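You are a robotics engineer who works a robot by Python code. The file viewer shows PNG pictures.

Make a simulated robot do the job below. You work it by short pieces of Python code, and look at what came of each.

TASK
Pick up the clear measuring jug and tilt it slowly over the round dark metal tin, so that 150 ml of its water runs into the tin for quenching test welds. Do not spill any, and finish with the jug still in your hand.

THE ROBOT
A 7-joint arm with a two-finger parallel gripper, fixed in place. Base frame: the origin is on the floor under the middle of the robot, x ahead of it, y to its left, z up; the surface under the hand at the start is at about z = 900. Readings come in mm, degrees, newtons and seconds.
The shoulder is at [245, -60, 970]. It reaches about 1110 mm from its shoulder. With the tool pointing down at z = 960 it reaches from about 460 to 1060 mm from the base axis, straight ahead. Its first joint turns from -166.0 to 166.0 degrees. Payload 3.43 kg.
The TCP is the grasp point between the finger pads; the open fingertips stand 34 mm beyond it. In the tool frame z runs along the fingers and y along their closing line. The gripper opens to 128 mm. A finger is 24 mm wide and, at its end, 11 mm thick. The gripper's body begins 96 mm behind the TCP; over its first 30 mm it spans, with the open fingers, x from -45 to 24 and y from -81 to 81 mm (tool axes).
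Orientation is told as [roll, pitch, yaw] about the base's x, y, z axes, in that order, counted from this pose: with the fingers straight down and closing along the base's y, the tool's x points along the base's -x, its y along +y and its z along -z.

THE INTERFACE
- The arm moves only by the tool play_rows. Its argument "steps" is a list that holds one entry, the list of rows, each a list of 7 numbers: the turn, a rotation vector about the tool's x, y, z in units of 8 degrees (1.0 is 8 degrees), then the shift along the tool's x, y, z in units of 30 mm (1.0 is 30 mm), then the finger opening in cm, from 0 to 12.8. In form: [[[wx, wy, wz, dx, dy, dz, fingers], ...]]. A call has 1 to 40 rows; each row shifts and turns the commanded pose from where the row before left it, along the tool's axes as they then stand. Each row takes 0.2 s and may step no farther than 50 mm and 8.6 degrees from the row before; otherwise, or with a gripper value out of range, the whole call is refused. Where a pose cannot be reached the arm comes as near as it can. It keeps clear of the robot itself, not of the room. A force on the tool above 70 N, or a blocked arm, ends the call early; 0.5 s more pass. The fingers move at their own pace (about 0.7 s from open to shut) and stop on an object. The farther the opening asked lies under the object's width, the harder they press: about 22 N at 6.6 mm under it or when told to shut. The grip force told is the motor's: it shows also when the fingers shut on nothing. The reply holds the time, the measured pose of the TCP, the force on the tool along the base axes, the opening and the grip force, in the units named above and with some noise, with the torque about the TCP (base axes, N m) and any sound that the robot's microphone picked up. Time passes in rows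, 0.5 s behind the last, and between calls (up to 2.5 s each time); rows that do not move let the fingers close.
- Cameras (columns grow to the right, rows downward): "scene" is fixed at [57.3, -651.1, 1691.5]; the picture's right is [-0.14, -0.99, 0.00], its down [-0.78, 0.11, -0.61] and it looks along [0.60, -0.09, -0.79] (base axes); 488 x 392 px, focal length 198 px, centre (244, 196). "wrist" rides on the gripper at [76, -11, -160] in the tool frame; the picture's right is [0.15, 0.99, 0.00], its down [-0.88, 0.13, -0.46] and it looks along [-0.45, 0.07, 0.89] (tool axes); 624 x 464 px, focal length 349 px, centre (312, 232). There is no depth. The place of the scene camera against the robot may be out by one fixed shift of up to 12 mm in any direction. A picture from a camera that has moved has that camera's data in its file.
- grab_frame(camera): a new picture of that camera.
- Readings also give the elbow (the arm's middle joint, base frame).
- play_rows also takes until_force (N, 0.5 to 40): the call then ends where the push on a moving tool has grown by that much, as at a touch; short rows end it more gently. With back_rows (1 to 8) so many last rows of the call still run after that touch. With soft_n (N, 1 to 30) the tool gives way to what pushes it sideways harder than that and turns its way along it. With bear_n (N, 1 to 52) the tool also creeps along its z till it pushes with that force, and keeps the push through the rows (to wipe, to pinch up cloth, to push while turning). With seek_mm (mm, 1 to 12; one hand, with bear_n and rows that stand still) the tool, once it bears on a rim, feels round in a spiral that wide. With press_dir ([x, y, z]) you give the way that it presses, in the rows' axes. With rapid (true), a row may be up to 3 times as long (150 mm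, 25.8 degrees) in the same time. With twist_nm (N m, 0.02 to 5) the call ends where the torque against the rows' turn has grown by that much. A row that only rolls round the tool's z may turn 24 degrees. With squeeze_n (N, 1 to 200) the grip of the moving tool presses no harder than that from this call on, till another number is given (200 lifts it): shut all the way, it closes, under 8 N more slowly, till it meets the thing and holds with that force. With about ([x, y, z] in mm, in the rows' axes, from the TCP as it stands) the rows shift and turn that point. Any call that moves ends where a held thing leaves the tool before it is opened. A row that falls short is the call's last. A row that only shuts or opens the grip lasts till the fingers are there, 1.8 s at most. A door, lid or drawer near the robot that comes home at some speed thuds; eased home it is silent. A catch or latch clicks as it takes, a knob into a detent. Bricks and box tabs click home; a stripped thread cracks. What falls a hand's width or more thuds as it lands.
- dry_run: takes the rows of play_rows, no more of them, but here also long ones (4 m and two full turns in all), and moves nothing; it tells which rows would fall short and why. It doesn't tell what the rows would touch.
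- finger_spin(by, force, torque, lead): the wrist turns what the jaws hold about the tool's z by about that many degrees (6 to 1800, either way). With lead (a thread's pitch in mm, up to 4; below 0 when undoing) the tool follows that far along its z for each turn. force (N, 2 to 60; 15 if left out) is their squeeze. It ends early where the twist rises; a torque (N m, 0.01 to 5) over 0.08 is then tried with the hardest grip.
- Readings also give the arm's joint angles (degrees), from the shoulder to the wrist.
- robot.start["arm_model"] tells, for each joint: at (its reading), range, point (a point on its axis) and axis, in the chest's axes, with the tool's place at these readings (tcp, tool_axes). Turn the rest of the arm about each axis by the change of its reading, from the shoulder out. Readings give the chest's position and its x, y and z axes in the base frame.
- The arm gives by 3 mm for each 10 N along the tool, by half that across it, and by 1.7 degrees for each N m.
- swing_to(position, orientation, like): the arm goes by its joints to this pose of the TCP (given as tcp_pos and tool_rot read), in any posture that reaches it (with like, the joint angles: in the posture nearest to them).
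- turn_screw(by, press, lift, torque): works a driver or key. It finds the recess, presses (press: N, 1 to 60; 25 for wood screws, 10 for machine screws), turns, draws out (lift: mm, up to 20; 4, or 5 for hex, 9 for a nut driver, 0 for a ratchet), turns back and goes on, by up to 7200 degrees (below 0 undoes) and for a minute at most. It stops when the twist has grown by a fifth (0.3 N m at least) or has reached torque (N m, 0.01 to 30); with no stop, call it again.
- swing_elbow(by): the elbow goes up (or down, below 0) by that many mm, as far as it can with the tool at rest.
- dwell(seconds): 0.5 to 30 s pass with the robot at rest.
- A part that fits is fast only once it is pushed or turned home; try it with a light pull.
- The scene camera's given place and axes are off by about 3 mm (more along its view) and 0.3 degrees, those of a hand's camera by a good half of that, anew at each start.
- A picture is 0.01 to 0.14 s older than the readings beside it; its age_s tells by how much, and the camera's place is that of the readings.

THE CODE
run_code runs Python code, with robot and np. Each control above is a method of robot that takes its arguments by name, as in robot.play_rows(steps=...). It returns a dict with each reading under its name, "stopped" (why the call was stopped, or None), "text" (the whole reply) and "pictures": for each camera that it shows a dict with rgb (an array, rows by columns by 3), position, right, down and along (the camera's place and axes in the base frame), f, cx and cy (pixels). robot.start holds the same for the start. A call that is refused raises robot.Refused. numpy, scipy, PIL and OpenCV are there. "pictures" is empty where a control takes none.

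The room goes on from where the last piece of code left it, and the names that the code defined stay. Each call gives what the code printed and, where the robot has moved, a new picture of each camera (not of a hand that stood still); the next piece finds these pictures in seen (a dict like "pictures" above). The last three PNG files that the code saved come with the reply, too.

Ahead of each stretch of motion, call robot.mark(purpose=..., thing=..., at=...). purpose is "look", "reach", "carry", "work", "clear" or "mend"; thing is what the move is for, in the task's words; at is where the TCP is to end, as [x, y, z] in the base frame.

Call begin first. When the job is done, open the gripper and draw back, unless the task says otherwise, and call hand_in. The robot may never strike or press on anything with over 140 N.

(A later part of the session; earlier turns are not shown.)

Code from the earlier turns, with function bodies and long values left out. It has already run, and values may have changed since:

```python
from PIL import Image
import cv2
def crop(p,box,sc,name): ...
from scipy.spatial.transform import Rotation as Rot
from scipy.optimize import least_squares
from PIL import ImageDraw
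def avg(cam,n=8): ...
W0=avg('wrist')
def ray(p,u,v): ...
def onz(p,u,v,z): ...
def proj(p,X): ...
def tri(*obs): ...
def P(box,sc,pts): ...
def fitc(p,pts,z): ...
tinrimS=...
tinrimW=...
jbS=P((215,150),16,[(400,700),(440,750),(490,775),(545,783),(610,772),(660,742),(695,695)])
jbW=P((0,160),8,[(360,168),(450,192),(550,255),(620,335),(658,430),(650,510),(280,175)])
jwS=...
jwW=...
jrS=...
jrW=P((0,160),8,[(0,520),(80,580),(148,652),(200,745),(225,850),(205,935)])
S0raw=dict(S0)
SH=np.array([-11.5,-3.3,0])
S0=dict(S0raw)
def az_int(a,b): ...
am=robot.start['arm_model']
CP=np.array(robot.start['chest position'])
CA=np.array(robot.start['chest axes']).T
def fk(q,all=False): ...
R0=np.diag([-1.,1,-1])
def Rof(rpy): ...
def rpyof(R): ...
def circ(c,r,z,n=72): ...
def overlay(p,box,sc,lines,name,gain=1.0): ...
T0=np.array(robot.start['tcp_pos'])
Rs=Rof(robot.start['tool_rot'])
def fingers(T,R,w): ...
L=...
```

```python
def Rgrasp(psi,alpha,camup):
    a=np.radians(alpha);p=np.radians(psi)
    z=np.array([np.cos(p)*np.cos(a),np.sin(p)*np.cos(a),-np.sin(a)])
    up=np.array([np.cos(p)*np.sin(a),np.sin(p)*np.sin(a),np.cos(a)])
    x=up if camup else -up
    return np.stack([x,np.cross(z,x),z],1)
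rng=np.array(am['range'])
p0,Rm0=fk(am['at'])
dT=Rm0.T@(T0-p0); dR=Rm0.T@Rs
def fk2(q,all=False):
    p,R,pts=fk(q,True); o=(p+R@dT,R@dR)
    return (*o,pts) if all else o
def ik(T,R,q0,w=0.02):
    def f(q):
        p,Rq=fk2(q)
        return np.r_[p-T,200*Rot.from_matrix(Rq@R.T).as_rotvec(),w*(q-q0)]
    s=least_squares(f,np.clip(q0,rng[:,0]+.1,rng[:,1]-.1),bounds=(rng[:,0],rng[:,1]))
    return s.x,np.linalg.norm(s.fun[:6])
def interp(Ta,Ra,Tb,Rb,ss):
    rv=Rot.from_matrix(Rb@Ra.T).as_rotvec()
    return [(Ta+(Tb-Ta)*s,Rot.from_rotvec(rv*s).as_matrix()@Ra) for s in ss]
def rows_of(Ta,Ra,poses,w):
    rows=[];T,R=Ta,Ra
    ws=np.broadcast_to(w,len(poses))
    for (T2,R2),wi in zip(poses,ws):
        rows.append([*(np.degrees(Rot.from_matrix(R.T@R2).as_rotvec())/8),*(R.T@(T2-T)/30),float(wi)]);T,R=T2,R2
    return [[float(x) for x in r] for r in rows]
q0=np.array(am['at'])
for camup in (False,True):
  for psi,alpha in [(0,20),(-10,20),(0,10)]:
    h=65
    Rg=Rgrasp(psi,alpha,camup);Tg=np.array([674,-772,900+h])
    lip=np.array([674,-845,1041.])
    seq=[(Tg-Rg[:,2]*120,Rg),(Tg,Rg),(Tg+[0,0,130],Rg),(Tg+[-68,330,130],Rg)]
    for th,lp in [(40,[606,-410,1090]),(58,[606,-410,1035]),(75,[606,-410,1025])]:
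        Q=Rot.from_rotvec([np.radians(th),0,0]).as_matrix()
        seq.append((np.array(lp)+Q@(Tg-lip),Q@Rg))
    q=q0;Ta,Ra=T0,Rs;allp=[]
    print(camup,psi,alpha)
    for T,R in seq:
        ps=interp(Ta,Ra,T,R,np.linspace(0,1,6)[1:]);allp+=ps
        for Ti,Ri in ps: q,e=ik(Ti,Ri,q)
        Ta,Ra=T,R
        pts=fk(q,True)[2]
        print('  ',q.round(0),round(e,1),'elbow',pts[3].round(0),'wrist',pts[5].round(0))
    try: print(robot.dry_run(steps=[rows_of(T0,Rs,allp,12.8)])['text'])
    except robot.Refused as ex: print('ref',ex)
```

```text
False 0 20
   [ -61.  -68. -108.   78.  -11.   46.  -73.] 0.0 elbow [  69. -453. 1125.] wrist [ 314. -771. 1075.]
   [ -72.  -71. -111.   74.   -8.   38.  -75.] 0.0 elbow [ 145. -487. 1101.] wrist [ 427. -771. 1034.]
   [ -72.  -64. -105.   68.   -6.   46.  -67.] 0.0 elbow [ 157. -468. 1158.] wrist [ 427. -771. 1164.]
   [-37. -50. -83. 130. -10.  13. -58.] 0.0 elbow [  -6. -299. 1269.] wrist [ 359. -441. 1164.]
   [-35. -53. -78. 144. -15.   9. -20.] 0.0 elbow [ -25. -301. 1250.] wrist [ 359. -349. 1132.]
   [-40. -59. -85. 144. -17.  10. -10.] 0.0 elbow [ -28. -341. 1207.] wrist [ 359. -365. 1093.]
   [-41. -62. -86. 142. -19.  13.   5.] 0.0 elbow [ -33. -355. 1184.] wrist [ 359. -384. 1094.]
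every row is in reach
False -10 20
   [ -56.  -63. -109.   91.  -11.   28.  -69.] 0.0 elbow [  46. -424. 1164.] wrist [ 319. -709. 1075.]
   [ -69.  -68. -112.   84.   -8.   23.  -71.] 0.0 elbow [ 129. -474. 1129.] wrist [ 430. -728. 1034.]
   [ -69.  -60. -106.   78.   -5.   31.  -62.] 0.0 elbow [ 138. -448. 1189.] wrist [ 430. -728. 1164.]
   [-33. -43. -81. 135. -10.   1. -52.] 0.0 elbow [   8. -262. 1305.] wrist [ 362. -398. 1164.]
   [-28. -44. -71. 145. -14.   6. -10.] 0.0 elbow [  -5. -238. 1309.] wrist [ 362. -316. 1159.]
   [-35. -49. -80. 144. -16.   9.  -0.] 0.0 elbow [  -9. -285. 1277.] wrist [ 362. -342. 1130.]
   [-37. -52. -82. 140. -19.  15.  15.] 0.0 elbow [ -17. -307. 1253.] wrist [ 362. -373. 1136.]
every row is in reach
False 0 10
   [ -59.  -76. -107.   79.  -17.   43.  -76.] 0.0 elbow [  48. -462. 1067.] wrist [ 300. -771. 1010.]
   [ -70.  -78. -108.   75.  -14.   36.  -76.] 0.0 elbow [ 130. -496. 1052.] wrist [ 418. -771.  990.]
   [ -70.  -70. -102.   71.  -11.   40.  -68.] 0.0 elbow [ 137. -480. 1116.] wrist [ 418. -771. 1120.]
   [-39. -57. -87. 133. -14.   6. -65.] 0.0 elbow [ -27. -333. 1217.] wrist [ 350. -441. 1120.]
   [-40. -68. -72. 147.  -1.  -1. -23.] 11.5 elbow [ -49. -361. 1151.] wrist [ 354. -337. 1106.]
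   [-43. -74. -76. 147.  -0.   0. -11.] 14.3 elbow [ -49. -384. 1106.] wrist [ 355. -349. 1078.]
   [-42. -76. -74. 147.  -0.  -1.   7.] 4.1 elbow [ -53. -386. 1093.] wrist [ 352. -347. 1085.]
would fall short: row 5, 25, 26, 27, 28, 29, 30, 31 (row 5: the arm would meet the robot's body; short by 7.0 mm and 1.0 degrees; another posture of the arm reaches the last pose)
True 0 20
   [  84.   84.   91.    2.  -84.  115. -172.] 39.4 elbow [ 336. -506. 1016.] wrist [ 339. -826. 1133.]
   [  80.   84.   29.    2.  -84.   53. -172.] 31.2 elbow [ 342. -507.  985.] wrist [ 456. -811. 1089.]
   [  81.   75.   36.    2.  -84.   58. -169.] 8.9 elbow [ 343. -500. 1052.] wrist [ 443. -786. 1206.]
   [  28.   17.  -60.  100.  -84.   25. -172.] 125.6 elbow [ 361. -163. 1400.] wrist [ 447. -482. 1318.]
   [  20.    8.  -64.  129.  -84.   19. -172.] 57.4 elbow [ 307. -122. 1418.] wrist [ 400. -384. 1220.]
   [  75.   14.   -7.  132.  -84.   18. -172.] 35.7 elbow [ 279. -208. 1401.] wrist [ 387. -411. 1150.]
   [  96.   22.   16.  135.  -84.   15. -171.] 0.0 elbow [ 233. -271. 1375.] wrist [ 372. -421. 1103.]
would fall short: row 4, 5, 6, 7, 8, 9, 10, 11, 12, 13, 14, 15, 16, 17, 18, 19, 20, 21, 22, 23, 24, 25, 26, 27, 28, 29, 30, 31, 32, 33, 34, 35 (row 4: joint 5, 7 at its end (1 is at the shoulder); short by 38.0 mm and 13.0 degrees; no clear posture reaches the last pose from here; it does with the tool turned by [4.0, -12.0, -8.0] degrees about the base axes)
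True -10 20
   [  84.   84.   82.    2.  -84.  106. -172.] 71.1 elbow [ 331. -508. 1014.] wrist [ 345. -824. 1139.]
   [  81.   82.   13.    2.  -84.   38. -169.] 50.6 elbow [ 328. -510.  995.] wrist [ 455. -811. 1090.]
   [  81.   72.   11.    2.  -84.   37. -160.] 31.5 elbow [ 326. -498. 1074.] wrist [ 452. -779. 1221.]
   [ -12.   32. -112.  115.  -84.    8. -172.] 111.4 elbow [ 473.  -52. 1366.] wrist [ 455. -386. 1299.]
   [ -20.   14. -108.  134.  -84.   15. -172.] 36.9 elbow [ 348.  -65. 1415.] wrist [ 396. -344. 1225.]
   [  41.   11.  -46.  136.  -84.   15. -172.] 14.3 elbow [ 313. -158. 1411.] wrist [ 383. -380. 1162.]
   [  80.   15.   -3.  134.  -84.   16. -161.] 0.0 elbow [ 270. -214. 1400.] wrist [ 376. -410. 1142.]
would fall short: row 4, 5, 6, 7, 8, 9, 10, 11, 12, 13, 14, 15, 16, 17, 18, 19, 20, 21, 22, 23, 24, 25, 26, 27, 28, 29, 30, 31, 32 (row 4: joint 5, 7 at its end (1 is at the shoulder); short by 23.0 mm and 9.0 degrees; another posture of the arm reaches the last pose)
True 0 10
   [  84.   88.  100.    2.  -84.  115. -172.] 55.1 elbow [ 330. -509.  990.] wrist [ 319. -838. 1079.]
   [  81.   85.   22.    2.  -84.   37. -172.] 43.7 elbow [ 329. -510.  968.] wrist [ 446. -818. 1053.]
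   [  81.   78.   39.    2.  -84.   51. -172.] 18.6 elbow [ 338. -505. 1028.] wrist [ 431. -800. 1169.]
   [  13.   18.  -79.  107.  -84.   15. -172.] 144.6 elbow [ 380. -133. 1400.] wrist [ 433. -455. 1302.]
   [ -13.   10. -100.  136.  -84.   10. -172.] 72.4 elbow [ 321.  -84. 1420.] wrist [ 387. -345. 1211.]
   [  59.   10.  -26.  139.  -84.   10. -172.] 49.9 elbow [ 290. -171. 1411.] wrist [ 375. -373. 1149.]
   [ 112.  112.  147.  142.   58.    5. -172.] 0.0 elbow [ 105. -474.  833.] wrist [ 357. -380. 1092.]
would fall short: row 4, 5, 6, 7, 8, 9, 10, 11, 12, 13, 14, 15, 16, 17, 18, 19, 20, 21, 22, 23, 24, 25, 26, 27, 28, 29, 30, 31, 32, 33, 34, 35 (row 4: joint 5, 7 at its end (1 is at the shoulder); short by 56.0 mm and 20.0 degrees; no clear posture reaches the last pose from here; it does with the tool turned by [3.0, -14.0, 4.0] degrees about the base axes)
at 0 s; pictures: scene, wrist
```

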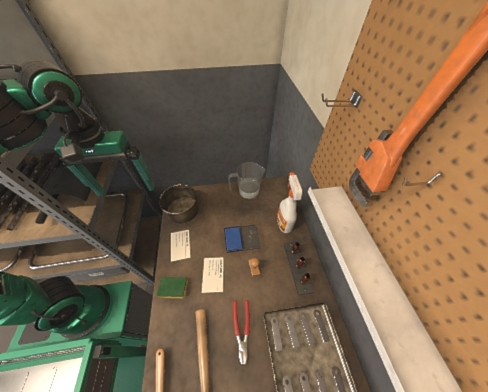

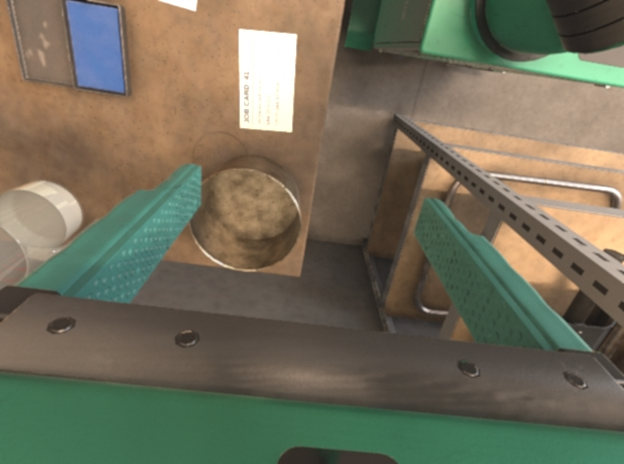

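```python
def ease(n):
    t=np.linspace(0,1,n+1)[1:]; return 0.5-0.5*np.cos(np.pi*t)
Rg=Rgrasp(-7,20,False);Tg=np.array([674,-772,965.])
Tp=Tg-Rg[:,2]*165
ps=interp(T0,Rs,Tp,Rg,ease(18))
rows=rows_of(T0,Rs,ps,12.8)
d=robot.dry_run(steps=[rows]);print(d['text'],Tp)
if 'every row' in d['text']:
    robot.mark(purpose='reach',thing='clear measuring jug',at=[float(x) for x in Tp])
    r=robot.play_rows(steps=[rows]);print(r['text'])
    Tc,Rc=Tp.copy(),Rg.copy()
```

```text
every row is in reach [ 520.11 -753.1  1021.43]
time: 5.0
tcp_pos: [521.4, -752.4, 1020.7]
tool_rot: [0.0, -69.7, -7.1]
ft_force: [-0.4, 0.6, 0.0]
moment: [0.01, 0.02, -0.04]
grip_width: 127.9
grip_force: 0.1
joint angles: [-53.0, -60.3, -110.6, 87.4, -17.2, 37.5, -65.8]
elbow: [34.2, -403.6, 1183.4]
joints allow a turn about the tool's z of: [0.0, -120.0]
chest position: [257.2, -0.4, 965.6]
chest axes: [[0.9999, 0.0002, -0.0136], [-0.0002, 1.0, 0.0001], [0.0136, -0.0001, 0.9999]]
at 5 s; pictures: scene, wrist
```

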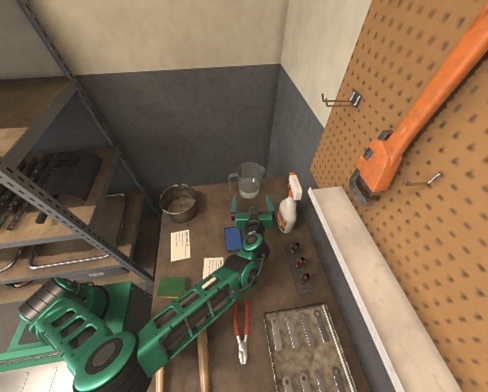

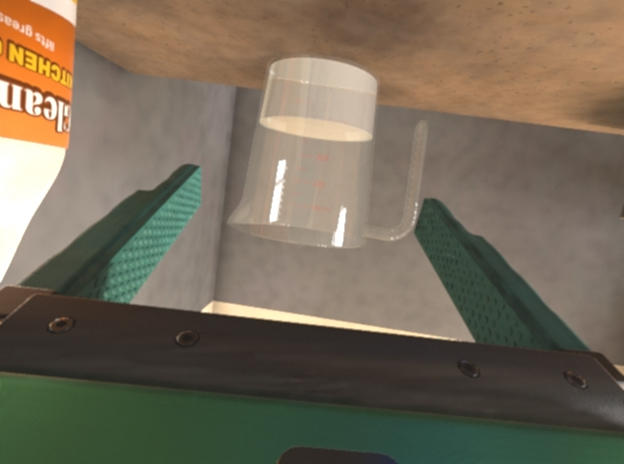

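```python
W1=avg('wrist',12);S1=avg('scene',8);S1['position']=S1['position']+SH
print({k:v for k,v in W1.items() if k!='rgb'})
L=[circ((673,-772),49,900),circ((673,-772),50.3,946),circ((674,-772),58.6,1041)]
overlay(W1,(215,40,445,260),5,L,'a.png')
def enh(p,box,sc,name,lo=None,hi=None):
    a=np.asarray(p['rgb'],float)[box[1]:box[3],box[0]:box[2]]
    lo=np.percentile(a,1) if lo is None else lo;hi=np.percentile(a,98) if hi is None else hi
    a=cv2.resize(np.clip((a-lo)/(hi-lo),0,1)*255,None,fx=sc,fy=sc,interpolation=cv2.INTER_CUBIC)
    Image.fromarray(np.clip(a,0,255).astype(np.uint8)).save(name)
enh(W1,(215,40,445,260),5,'b.png')
enh(S1,(205,150,315,260),9,'c.png')
```

```text
{'position': array([ 344.4, -740.5, 1003.8]), 'right': array([ 0.07,  0.99, -0.14]), 'down': array([-0.11,  0.15,  0.98]), 'along': array([ 0.99, -0.06,  0.12]), 'f': 349.4, 'cx': 312.0, 'cy': 232.0, 'age_s': 0.043}
at 5 s; pictures: a.png, b.png, c.png
```

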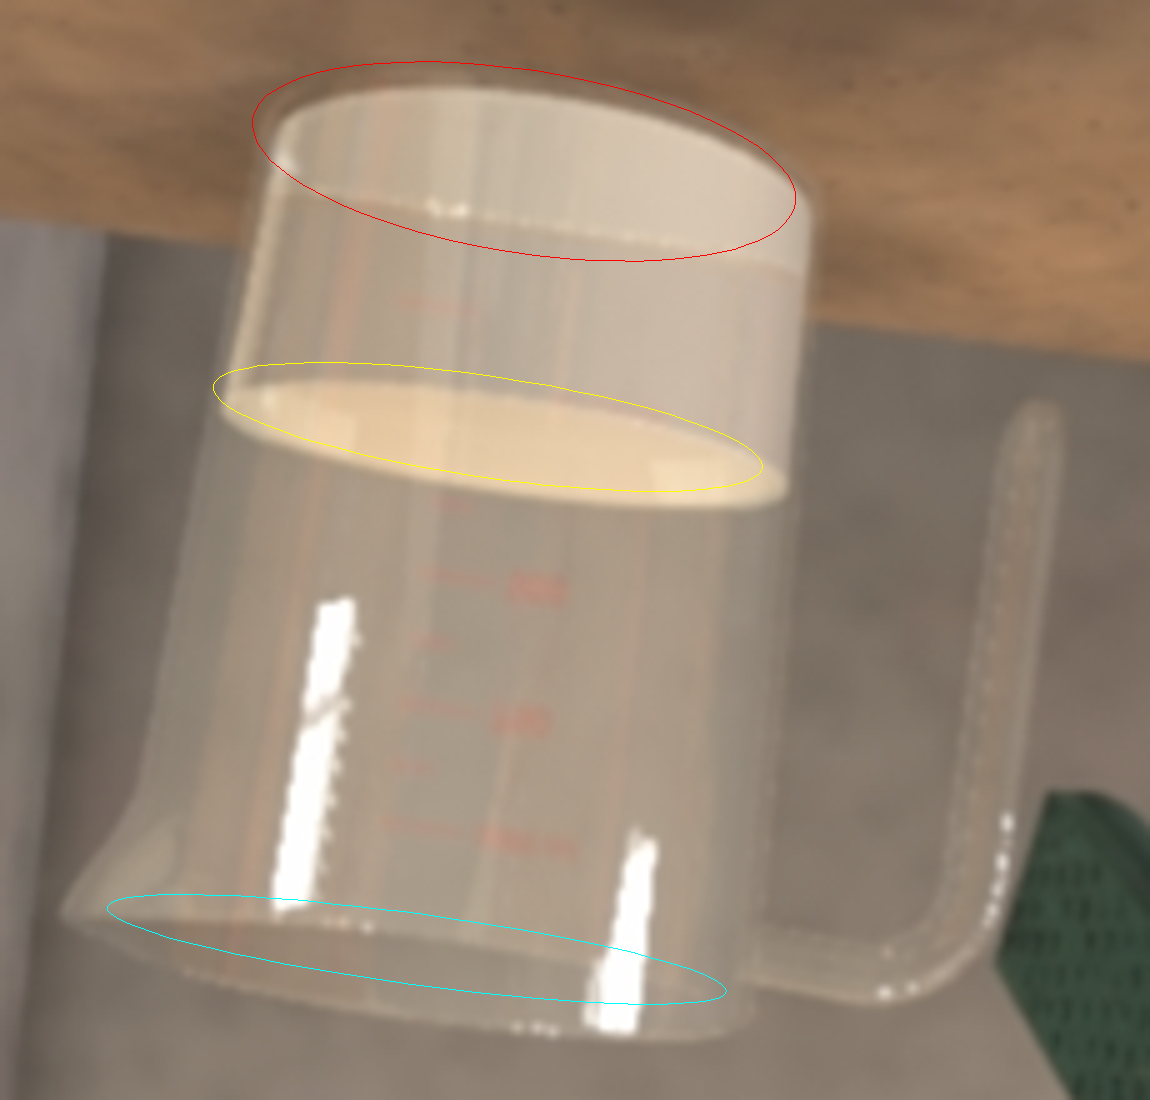

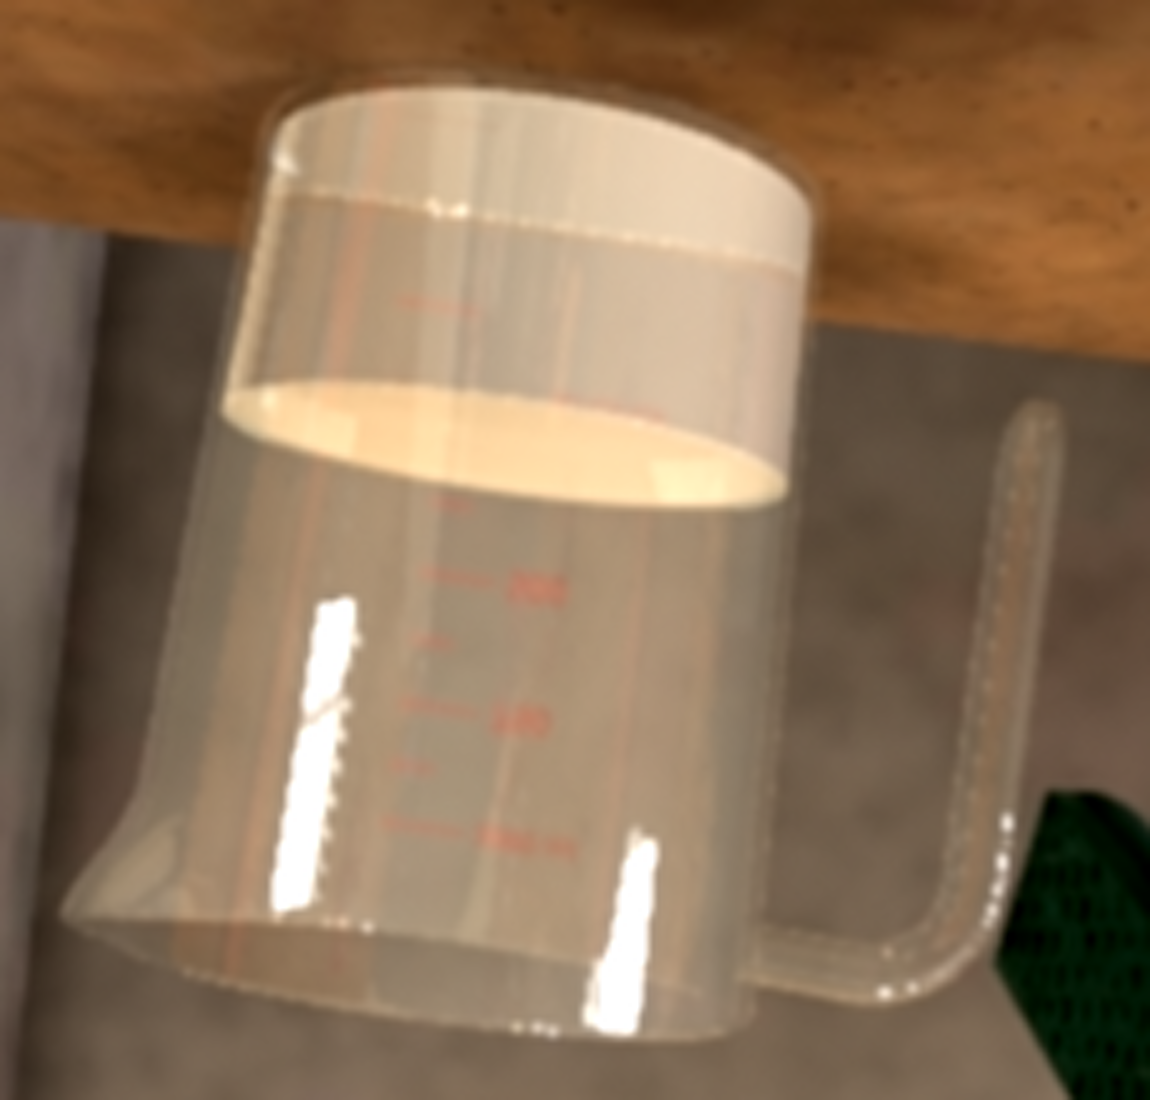

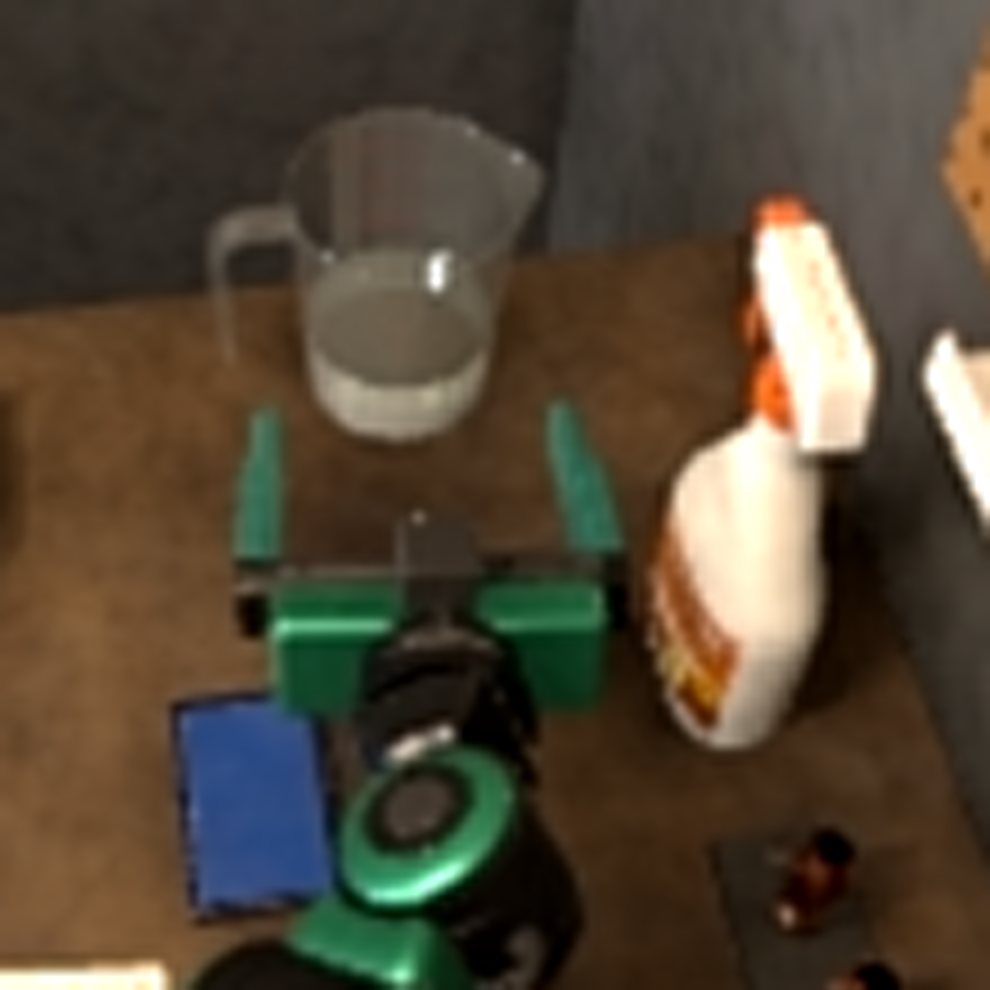

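```python
from scipy.ndimage import map_coordinates, gaussian_filter
B=(215,40)
jb1=P(B,5,[(280,130),(310,107),(360,93),(420,88),(500,91),(580,104),(660,125),(740,158),(790,188),(808,210)])
jw1=P(B,5,[(224,405),(250,388),(320,381),(420,384),(520,396),(620,416),(700,438),(760,464),(787,487),(760,503),(680,507),(580,502),(480,489),(380,470),(290,444),(245,425)])
jr1=P(B,5,[(260,988),(350,1005),(440,1019),(520,1028),(552,1031),(680,1036),(730,1028),(328,921),(368,926),(450,937),(540,953),(700,995)])
def refine(p,pts,c,r,z,half=2.0,ridge=False):
    g=gaussian_filter(np.asarray(p['rgb'],float).mean(2),0.5)
    uv=proj(p,circ(c,r,z,720));out=[]
    for q in pts:
        i=np.argmin(np.linalg.norm(uv[:-1]-q,axis=1));t=uv[i+1]-uv[i];t/=np.linalg.norm(t);n=np.array([-t[1],t[0]])
        s=np.linspace(-half,half,81)
        prof=np.mean([map_coordinates(g,[q[1]+s*n[1]+k*t[1]-.5,q[0]+s*n[0]+k*t[0]-.5],order=3) for k in(-1,0,1)],0)
        j=np.argmax(prof) if ridge else np.argmax(np.abs(np.gradient(prof)))
        out.append(np.array(q)+s[j]*n if 0<j<80 else np.array(q))
    return out
c=(674,-768)
D=[(1,'b',refine(W1,jb1,c,49,904)),(1,'w',refine(W1,jw1,c,52,950)),(1,'r',jr1),
   (0,'b',refine(W0,jbW[:6],c,49,904)),(0,'w',refine(W0,jwW[1:],c,52,950)),(0,'r',jrW),
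   (2,'b',refine(S0,jbS,c,49,904,1.2)),(2,'w',refine(S0,jwS,c,52,950,1.0)),(2,'r',jrS)]
def cams(x):
    out=[]
    for p in (W0,W1):
        A=np.stack([p['right'],p['down'],p['along']],1); A2=A@Rot.from_rotvec(np.radians(x[0:3])).as_matrix()
        out.append(dict(p,position=p['position']+A@x[3:6],right=A2[:,0],down=A2[:,1],along=A2[:,2]))
    p=S0raw;A=np.stack([p['right'],p['down'],p['along']],1); A2=A@Rot.from_rotvec(np.radians(x[6:9])).as_matrix()
    out.append(dict(p,position=p['position']+x[9:12],right=A2[:,0],down=A2[:,1],along=A2[:,2]))
    return out
def cres(p,pts,c,r,z):
    uv=proj(p,circ(c,r,z,1440));o=[]
    for q in pts:
        i=np.argmin(np.linalg.norm(uv[:-1]-q,axis=1));t=uv[i+1]-uv[i];t/=np.linalg.norm(t)
        d=np.array(q)-uv[i];o.append(t[0]*d[1]-t[1]*d[0])
    return np.array(o)
tinbW=P((180,140),8,[(330,200),(420,148),(510,124),(600,120),(690,138),(780,190),(850,245)])
tinbS=P((150,170),16,[(340,790),(410,832),(490,848),(580,835),(670,790),(740,720),(775,630)])
tinrimW2=P((180,140),8,[(250,290),(430,233),(570,243),(730,297),(830,372),(915,480),(955,580),(970,690),(820,958),(600,1043),(520,1044),(400,1020),(300,978),(200,900),(125,810),(85,710)])
cardobs=[((140+294/6,140+538/6),(959/4,100+113/4)),((140+184/6,140+556/6),(1170/4,100+129/4)),((140+186/6,140+731/6),(297,34)),((140+304/6,140+707/6),(239,29.5))]
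def F(x,verb=False):
    C=cams(x[8:20]);res=[]
    par={'b':x[2:4],'w':x[4:6],'r':x[6:8]}
    for ci,k,pts in D:
        e=cres(C[ci],pts,x[:2],par[k][1],par[k][0]);res+=list(e/(0.4 if k!='r' else 0.6))
        if verb: print(ci,k,e.round(1))
    t=x[20:26]
    for ci,pts,z,rr in [(0,tinrimW2,t[2],t[3]),(2,tinrimS,t[2],t[3]),(0,tinbW,t[5],t[4]),(2,tinbS,t[5],t[4])]:
        e=cres(C[ci],pts,t[:2],rr,z);res+=list(e/0.6)
        if verb: print('tin',ci,e.round(1))
    for a,b in cardobs:
        e=proj(C[2],onz(C[0],*b,t[5]))-a;res+=list(e/0.6)
        if verb: print(e)
    res+=[(x[2]-t[5]-3)/1.0]
    res+=list(x[8:11]/0.17)+list(x[11:14]/1.7)+list(x[14:17]/0.3)+list(x[17:20]/7)
    return np.array(res)
x0=np.r_[674,-768,904,49,950,52,1045,60,np.zeros(9),SH,606,-442,990,78,76,900]
sol=least_squares(F,x0,loss='soft_l1',diff_step=None,x_scale=1.0);X=sol.x;F(X,True)
print(X);print(np.sqrt(np.diag(np.linalg.inv(sol.jac.T@sol.jac))))
C=cams(X[8:20])
zb,rb,zw,rw=X[2:6];print('V0',np.pi*(zw-zb)*(rb*rb+rb*rw+rw*rw)/3e3)
sp=tri((C[1],215+63/5,40+913/5),(C[2],215+803/16,150+310/16));print('spout',sp,sp[0][:2]-X[:2])
ht=tri((C[1],215+1040/5,40+400/5),(C[2],215+248/16,150+655/16));print('handle tip',ht,ht[0][:2]-X[:2])
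hh=tri((C[1],215+860/5,40+995/5),(C[2],215+280/16,150+395/16));print('handle top',hh,hh[0][:2]-X[:2])
```

```text
1 b [-0.5  0.  -0.  -0.1  0.1  0.   0.  -0.1 -0.1 -0.2]
1 w [ 0.7 -0.2  0.1  0.   0.1  0.2  0.2  0.1  0.6  0.8 -0.3 -0.2 -0.1 -0.2  0.1  1.1]
1 r [-0.   0.  -0.1 -0.1 -0.1 -0.2  0.4 -0.4 -0.2 -0.1  0.3  1. ]
0 b [0.4 0.  0.2 0.1 0.2 0.2]
0 w [ 1.  -0.9 -0.6 -0.6 -0.6 -0.4 -0.3  1.2 -0.4 -1.3]
0 r [-0.2  0.1  0.4  0.1  0.3  0.3]
2 b [ 0.   0.2  0.1  0.2  0.1 -0.1 -0.1]
2 w [ 0.2  0.  -0.2 -0.3 -0.2 -0.2  0.3  0.  -0.2 -0.4 -0.  -0. ]
2 r [-0.6 -0.5 -0.   0.1 -0.  -0.4 -0.3 -0.  -0.4 -1.  -0.5]
tin 0 [ 0.   0.1 -0.3  0.1 -0.  -0.  -0.   0.4 -0.2  0.2  0.2  0.   0.2 -0.2  0.  -0.6]
tin 2 [ 0.4  0.  -0.   0.2 -0.1  0.1  0.3  0.1 -0.2  0.1 -0.1 -0.   0.1 -0.5 -0.7 -0. ]
tin 0 [ 0.6  0.2  0.   0.3  0.4 -0.7 -0.4]
tin 2 [-1.  -0.6 -0.2 -0.  -0.  -0.  -0.1]
[-0.13 -0.19]
[0.06 0.33]
[-0.18 -0.45]
[-0.45 -0.7 ]
[ 670.52 -767.54  904.34   48.24  949.21   50.8  1044.83   59.11   -0.1     0.09    0.04    0.06   -0.62    0.94   -0.15    0.11    0.09   -6.18    1.66
   -4.87  606.31 -440.3   990.45   78.51   73.32  901.25]
[1.27 1.89 1.24 0.41 1.26 0.36 1.38 0.64 0.11 0.15 0.12 1.66 1.42 1.17 0.28 0.25 0.18 4.05 4.32 3.71 1.72 2.07 2.78 0.52 1.27 1.55]
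V0 345.7544713638428
spout (array([ 672.34, -839.47, 1044.78]), [0.4, 0.4]) [  1.82 -71.93]
handle tip (array([ 664.21, -674.73,  929.46]), [1.1, 1.1]) [-6.31 92.82]
handle top (array([ 667.97, -689.  , 1037.75]), [0.1, 0.1]) [-2.56 78.54]
at 5 s; pictures: none, as the robot has not moved
```

```python
JC=X[:2].copy(); az=np.radians(-87.8); SD=np.array([np.cos(az),np.sin(az),0]); ZT=X[25]
def rect(p,fn,ur,vr,sc,name,grid=10,lo=None,hi=None,lines=[]):
    u=np.arange(ur[0],ur[1],1/sc);v=np.arange(vr[1],vr[0],-1/sc)
    U,V=np.meshgrid(u,v);uv=proj(p,fn(U,V))
    a=np.stack([map_coordinates(np.asarray(p['rgb'],float)[...,k],[uv[...,1]-.5,uv[...,0]-.5],order=3) for k in range(3)],-1)
    lo=np.percentile(a,1) if lo is None else lo;hi=np.percentile(a,98) if hi is None else hi
    im=Image.fromarray((np.clip((a-lo)/(hi-lo),0,1)*255).astype(np.uint8));d=ImageDraw.Draw(im)
    for g in np.arange(np.ceil(ur[0]/grid)*grid,ur[1],grid):
        d.text(((g-ur[0])*sc,0),str(int(g)),fill='cyan')
        for h in np.arange(np.ceil(vr[0]/grid)*grid,vr[1],grid):
            x,y=(g-ur[0])*sc,(vr[1]-h)*sc;d.line([x-2,y,x+2,y],fill='cyan');d.line([x,y-2,x,y+2],fill='cyan')
    for h in np.arange(np.ceil(vr[0]/grid)*grid,vr[1],grid): d.text((0,(vr[1]-h)*sc),str(int(h)),fill='cyan')
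    for L in lines: d.line([((x-ur[0])*sc,(vr[1]-y)*sc) for x,y in L],fill='red')
    im.save(name);return a,u,v
J0=np.r_[JC,ZT]
rect(C[1],lambda U,V:J0+U[...,None]*SD+V[...,None]*np.array([0,0,1.]),(-115,85),(-10,160),6,'a.png')
rout=lambda h:49.9+(60-49.9)*h/143.5
def cyl(U,V):
    a=np.radians(U);return np.stack([JC[0]+rout(V)*np.cos(a),JC[1]+rout(V)*np.sin(a),ZT+V],-1)
a,u,v=rect(C[1],cyl,(-35,35),(0,150),6,'b.png')
a2,u2,v2=rect(C[1],cyl,(150,215),(0,150),6,'c.png')
from scipy.signal import find_peaks
red=(a[...,0]-a[...,1])[:,(u>-20)&(u<-12)].mean(1)
pk,_=find_peaks(red,prominence=1.5);print(v[pk],red[pk])
rin=lambda h:48.3+(58.2-48.3)*(h-3)/140.5
vol=lambda h:np.pi*(h-3)*(rin(3)**2+rin(3)*rin(h)+rin(h)**2)/3e3
print(vol(v[pk]),vol(zw-ZT))
```

```text
[120.33 107.5   94.17  80.33  66.33  51.5   43.83  12.67] [26.21 25.95 27.53 26.97 27.94 27.78 27.52 21.43]
[1015.53  888.57  760.96  633.12  508.38  381.2   317.45   71.85] 351.5407289321869
at 5 s; pictures: a.png, b.png, c.png
```

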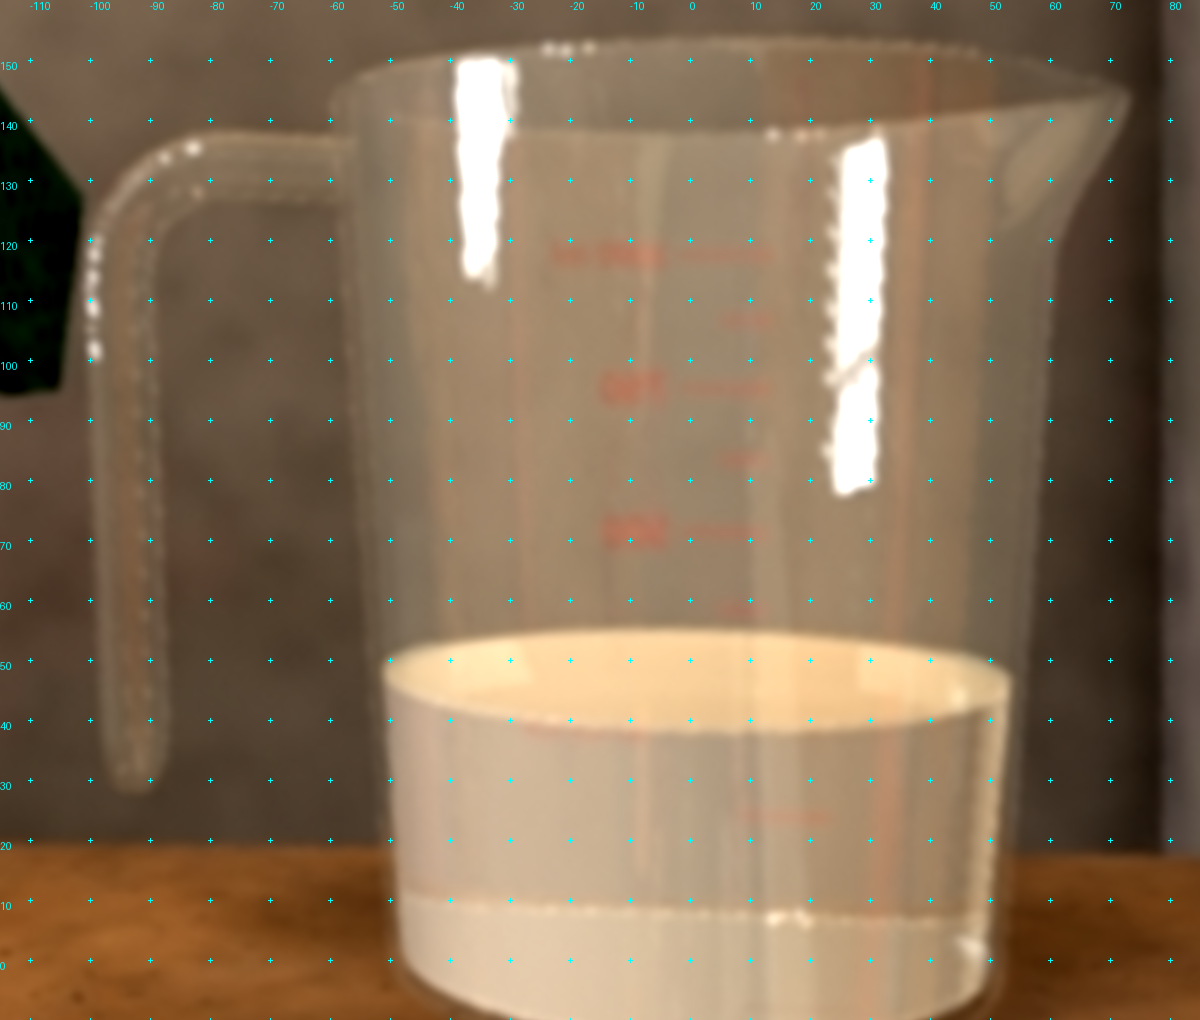

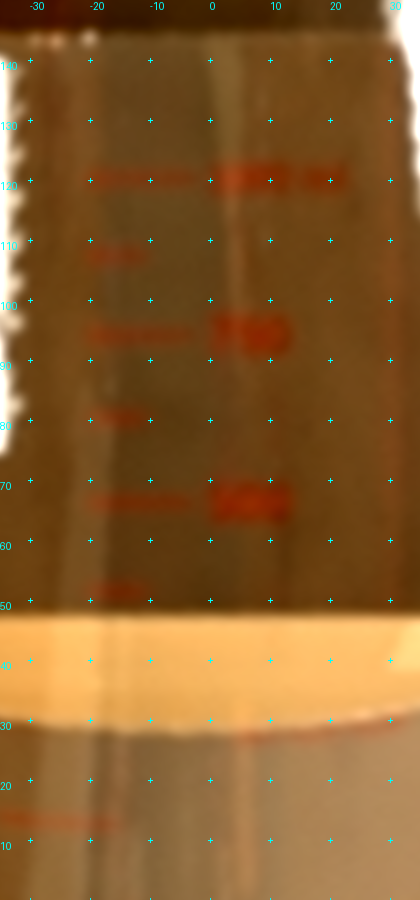

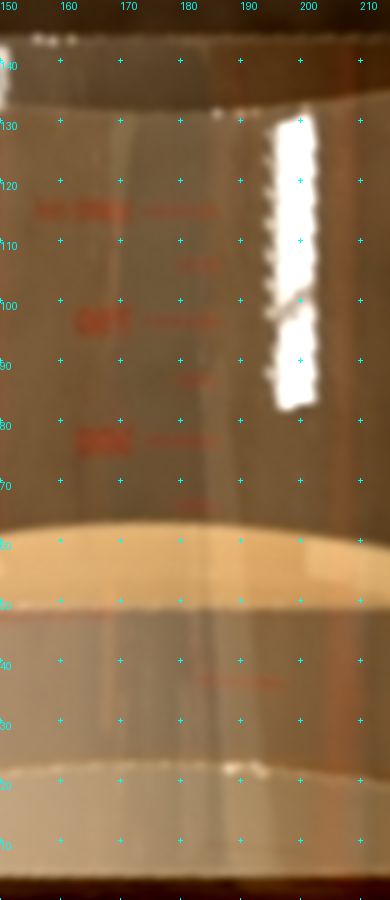

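```python
Rg=Rgrasp(-3,20,False);Tg=np.array([JC[0]+0.5,JC[1]-0.5,ZT+64])
n=13;ps=[]
off=Tc-(Tg-Rg[:,2]*160);rv=Rot.from_matrix(Rg@Rc.T).as_rotvec()
for s in ease(n):
    k=min(1,s/0.6);k=k*k*(3-2*k)
    ps.append((Tg-Rg[:,2]*160*(1-s)+off*(1-k),Rot.from_rotvec(rv*k).as_matrix()@Rc))
rows=rows_of(Tc,Rc,ps,12.3)
d=robot.dry_run(steps=[rows]);print(d['text'],Tg)
if 'every row' in d['text']:
    robot.mark(purpose='reach',thing='clear measuring jug',at=[float(x) for x in Tg])
    r=robot.play_rows(steps=[rows]);print(r['text'])
    Tc,Rc=Tg.copy(),Rg.copy()
```

```text
every row is in reach [ 671.02 -768.04  965.25]
time: 8.0
tcp_pos: [670.3, -766.7, 964.6]
tool_rot: [-0.2, -69.9, -2.8]
ft_force: [0.1, 0.5, 0.1]
moment: [0.01, 0.01, 0.0]
grip_width: 122.8
grip_force: 0.1
joint angles: [-70.6, -66.8, -113.8, 77.6, -12.9, 34.2, -69.1]
elbow: [141.0, -474.8, 1133.2]
joints allow a turn about the tool's z of: [270.0, -120.0]
chest position: [257.4, -0.5, 965.6]
chest axes: [[0.9999, 0.0001, -0.0137], [-0.0001, 1.0, 0.0001], [0.0137, -0.0001, 0.9999]]
at 8 s; pictures: scene, wrist
```

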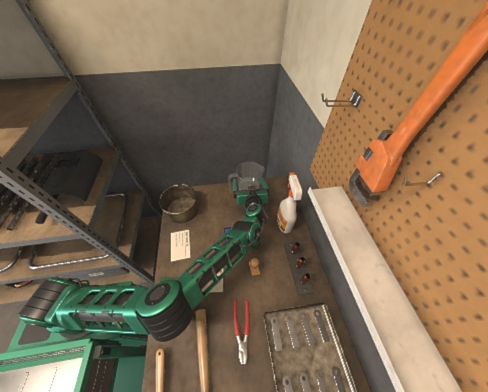

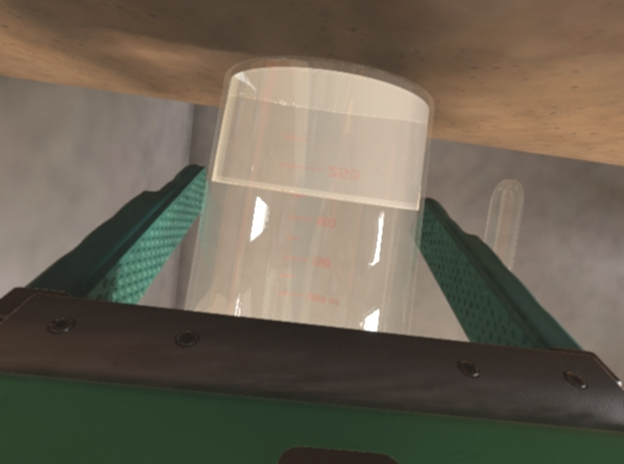

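```python
def wcorr(p,x=None):
    x=X[8:14] if x is None else x
    A=np.stack([p['right'],p['down'],p['along']],1); A2=A@Rot.from_rotvec(np.radians(x[0:3])).as_matrix()
    return dict(p,position=p['position']+A@x[3:6],right=A2[:,0],down=A2[:,1],along=A2[:,2])
W2=avg('wrist',12);r2=r;W2c=wcorr(W2)
print(W2['position'])
L=[circ(JC,rb,zb),circ(JC,rw,zw),circ(JC,50,ZT)]+fingers(np.array(r['tcp_pos']),Rof(r['tool_rot']),122.8)
overlay(W2c,(170,40,540,340),3.5,L,'a.png')
rect(W2c,lambda U,V:J0+U[...,None]*SD+V[...,None]*np.array([0,0,1.]),(-115,85),(-25,120),6.5,'b.png');
```

```text
[ 494.4 -768.7  947.7]
at 8 s; pictures: a.png, b.png
```

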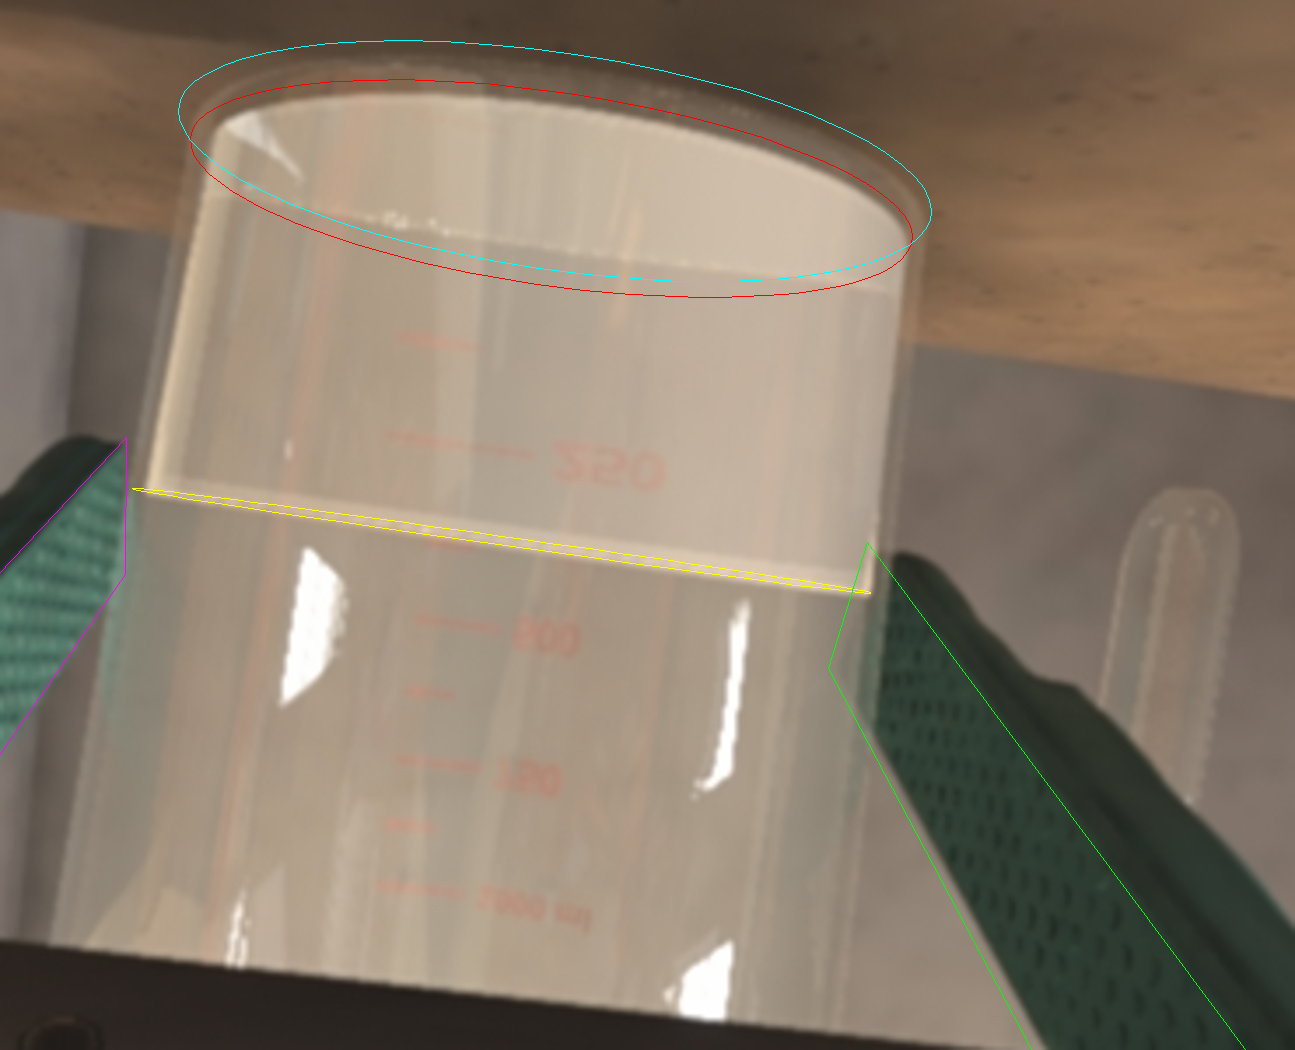

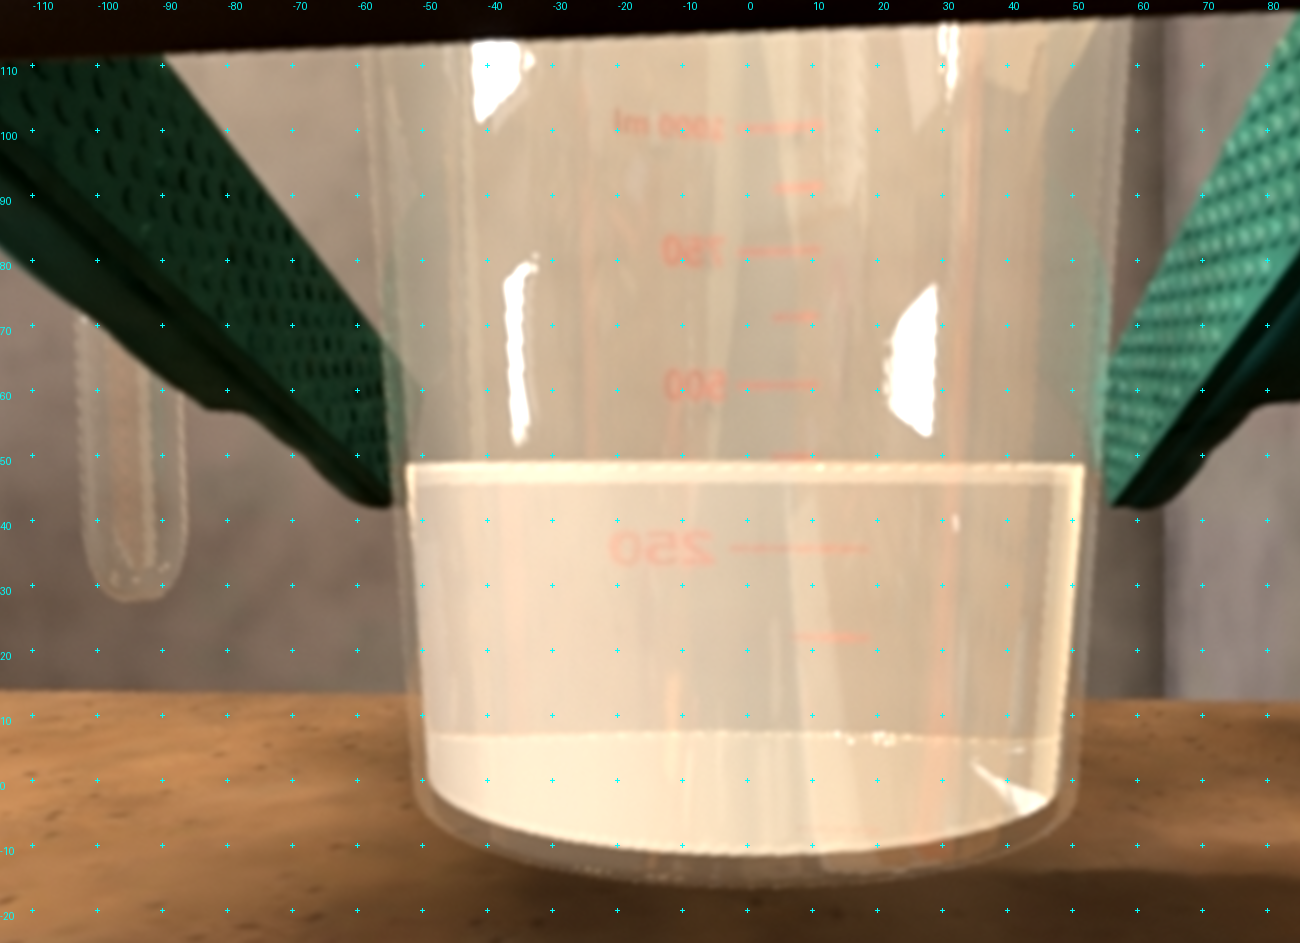

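```python
robot.mark(purpose='reach',thing='clear measuring jug',at=[float(x) for x in Tg])
r=robot.play_rows(steps=[[[0,0,0,0,0,0,9.5]]*3]);print(r['text'])
W3=avg('wrist',12);r3=r
```

```text
time: 9.2
tcp_pos: [670.3, -766.8, 964.8]
tool_rot: [-0.1, -69.9, -2.9]
ft_force: [0.2, -0.6, 0.0]
mean force: [-0.22, -0.54, 0.36]
moment: [0.03, -0.1, 0.03]
grip_width: 114.9
grip_force: 21.5
joint angles: [-70.6, -66.8, -113.8, 77.6, -12.8, 34.2, -69.1]
elbow: [141.0, -474.8, 1133.2]
joints allow a turn about the tool's z of: [270.0, -120.0]
chest position: [257.3, -0.5, 965.6]
chest axes: [[0.9999, 0.0001, -0.0136], [-0.0001, 1.0, 0.0001], [0.0136, -0.0001, 0.9999]]
at 9 s; pictures: scene, wrist
```

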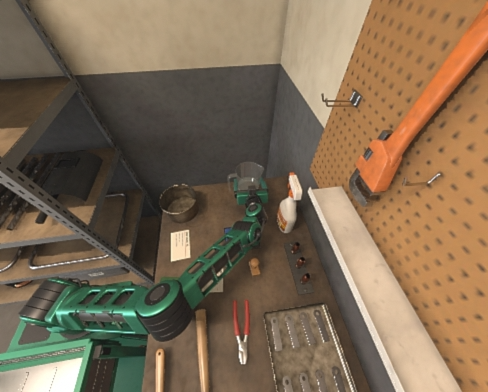

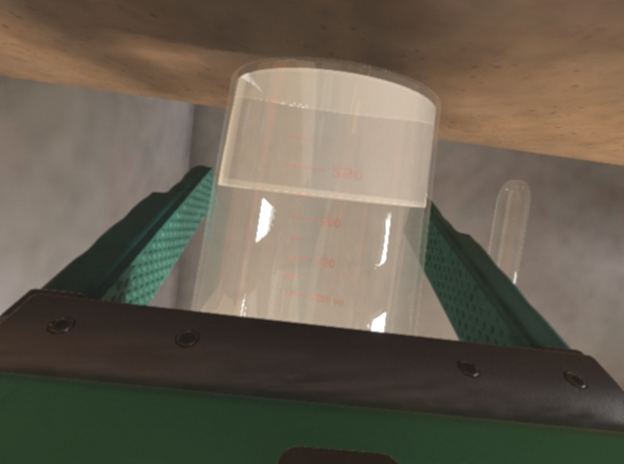

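```python
W3c=wcorr(W3)
rect(W3c,lambda U,V:J0+U[...,None]*SD+V[...,None]*np.array([0,0,1.]),(-115,85),(-25,120),6.5,'b.png');
S3=avg('scene',8);S3['position']=S3['position']+SH
enh(S3,(215,150,295,225),12,'a.png')
# jug model (jug frame: s toward spout, t sideways, h up from outer base)
HB,HR=3.3,143.3
def rin(h): return 47.95+(57.8-47.95)*(h-HB)/(HR-HB)
g=np.arange(-75,75,1.0)+.5;hs=np.arange(HB,HR,1.0)+.5
GS,GT,GH=np.meshgrid(g,g,hs,indexing='ij')
ang=np.abs(np.arctan2(GT,GS))
bump=12.5*np.clip((GH-118)/25,0,1)**1.3*np.clip(1-ang/np.radians(35),0,1)**2
m=np.hypot(GS,GT)<rin(GH)+bump
VS,VT,VH=GS[m],GT[m],GH[m]
def cap(th,lip=(70.5,HR),head=0):
    t=np.radians(th);z=-VS*np.sin(t)+VH*np.cos(t)
    return (z<-lip[0]*np.sin(t)+lip[1]*np.cos(t)+head).sum()/1e3
for th in range(50,80,2): print(th,round(cap(th)),round(cap(th,head=2)),round(cap(th,(57.8,HR))))
```

```text
50 461 488 596
52 413 440 554
54 366 392 510
56 320 345 465
58 277 301 420
60 236 258 376
62 197 218 334
64 162 181 293
66 129 147 254
68 99 116 218
70 73 87 183
72 50 62 150
74 30 41 120
76 16 23 92
78 5 9 67
at 9 s; pictures: b.png, a.png
```

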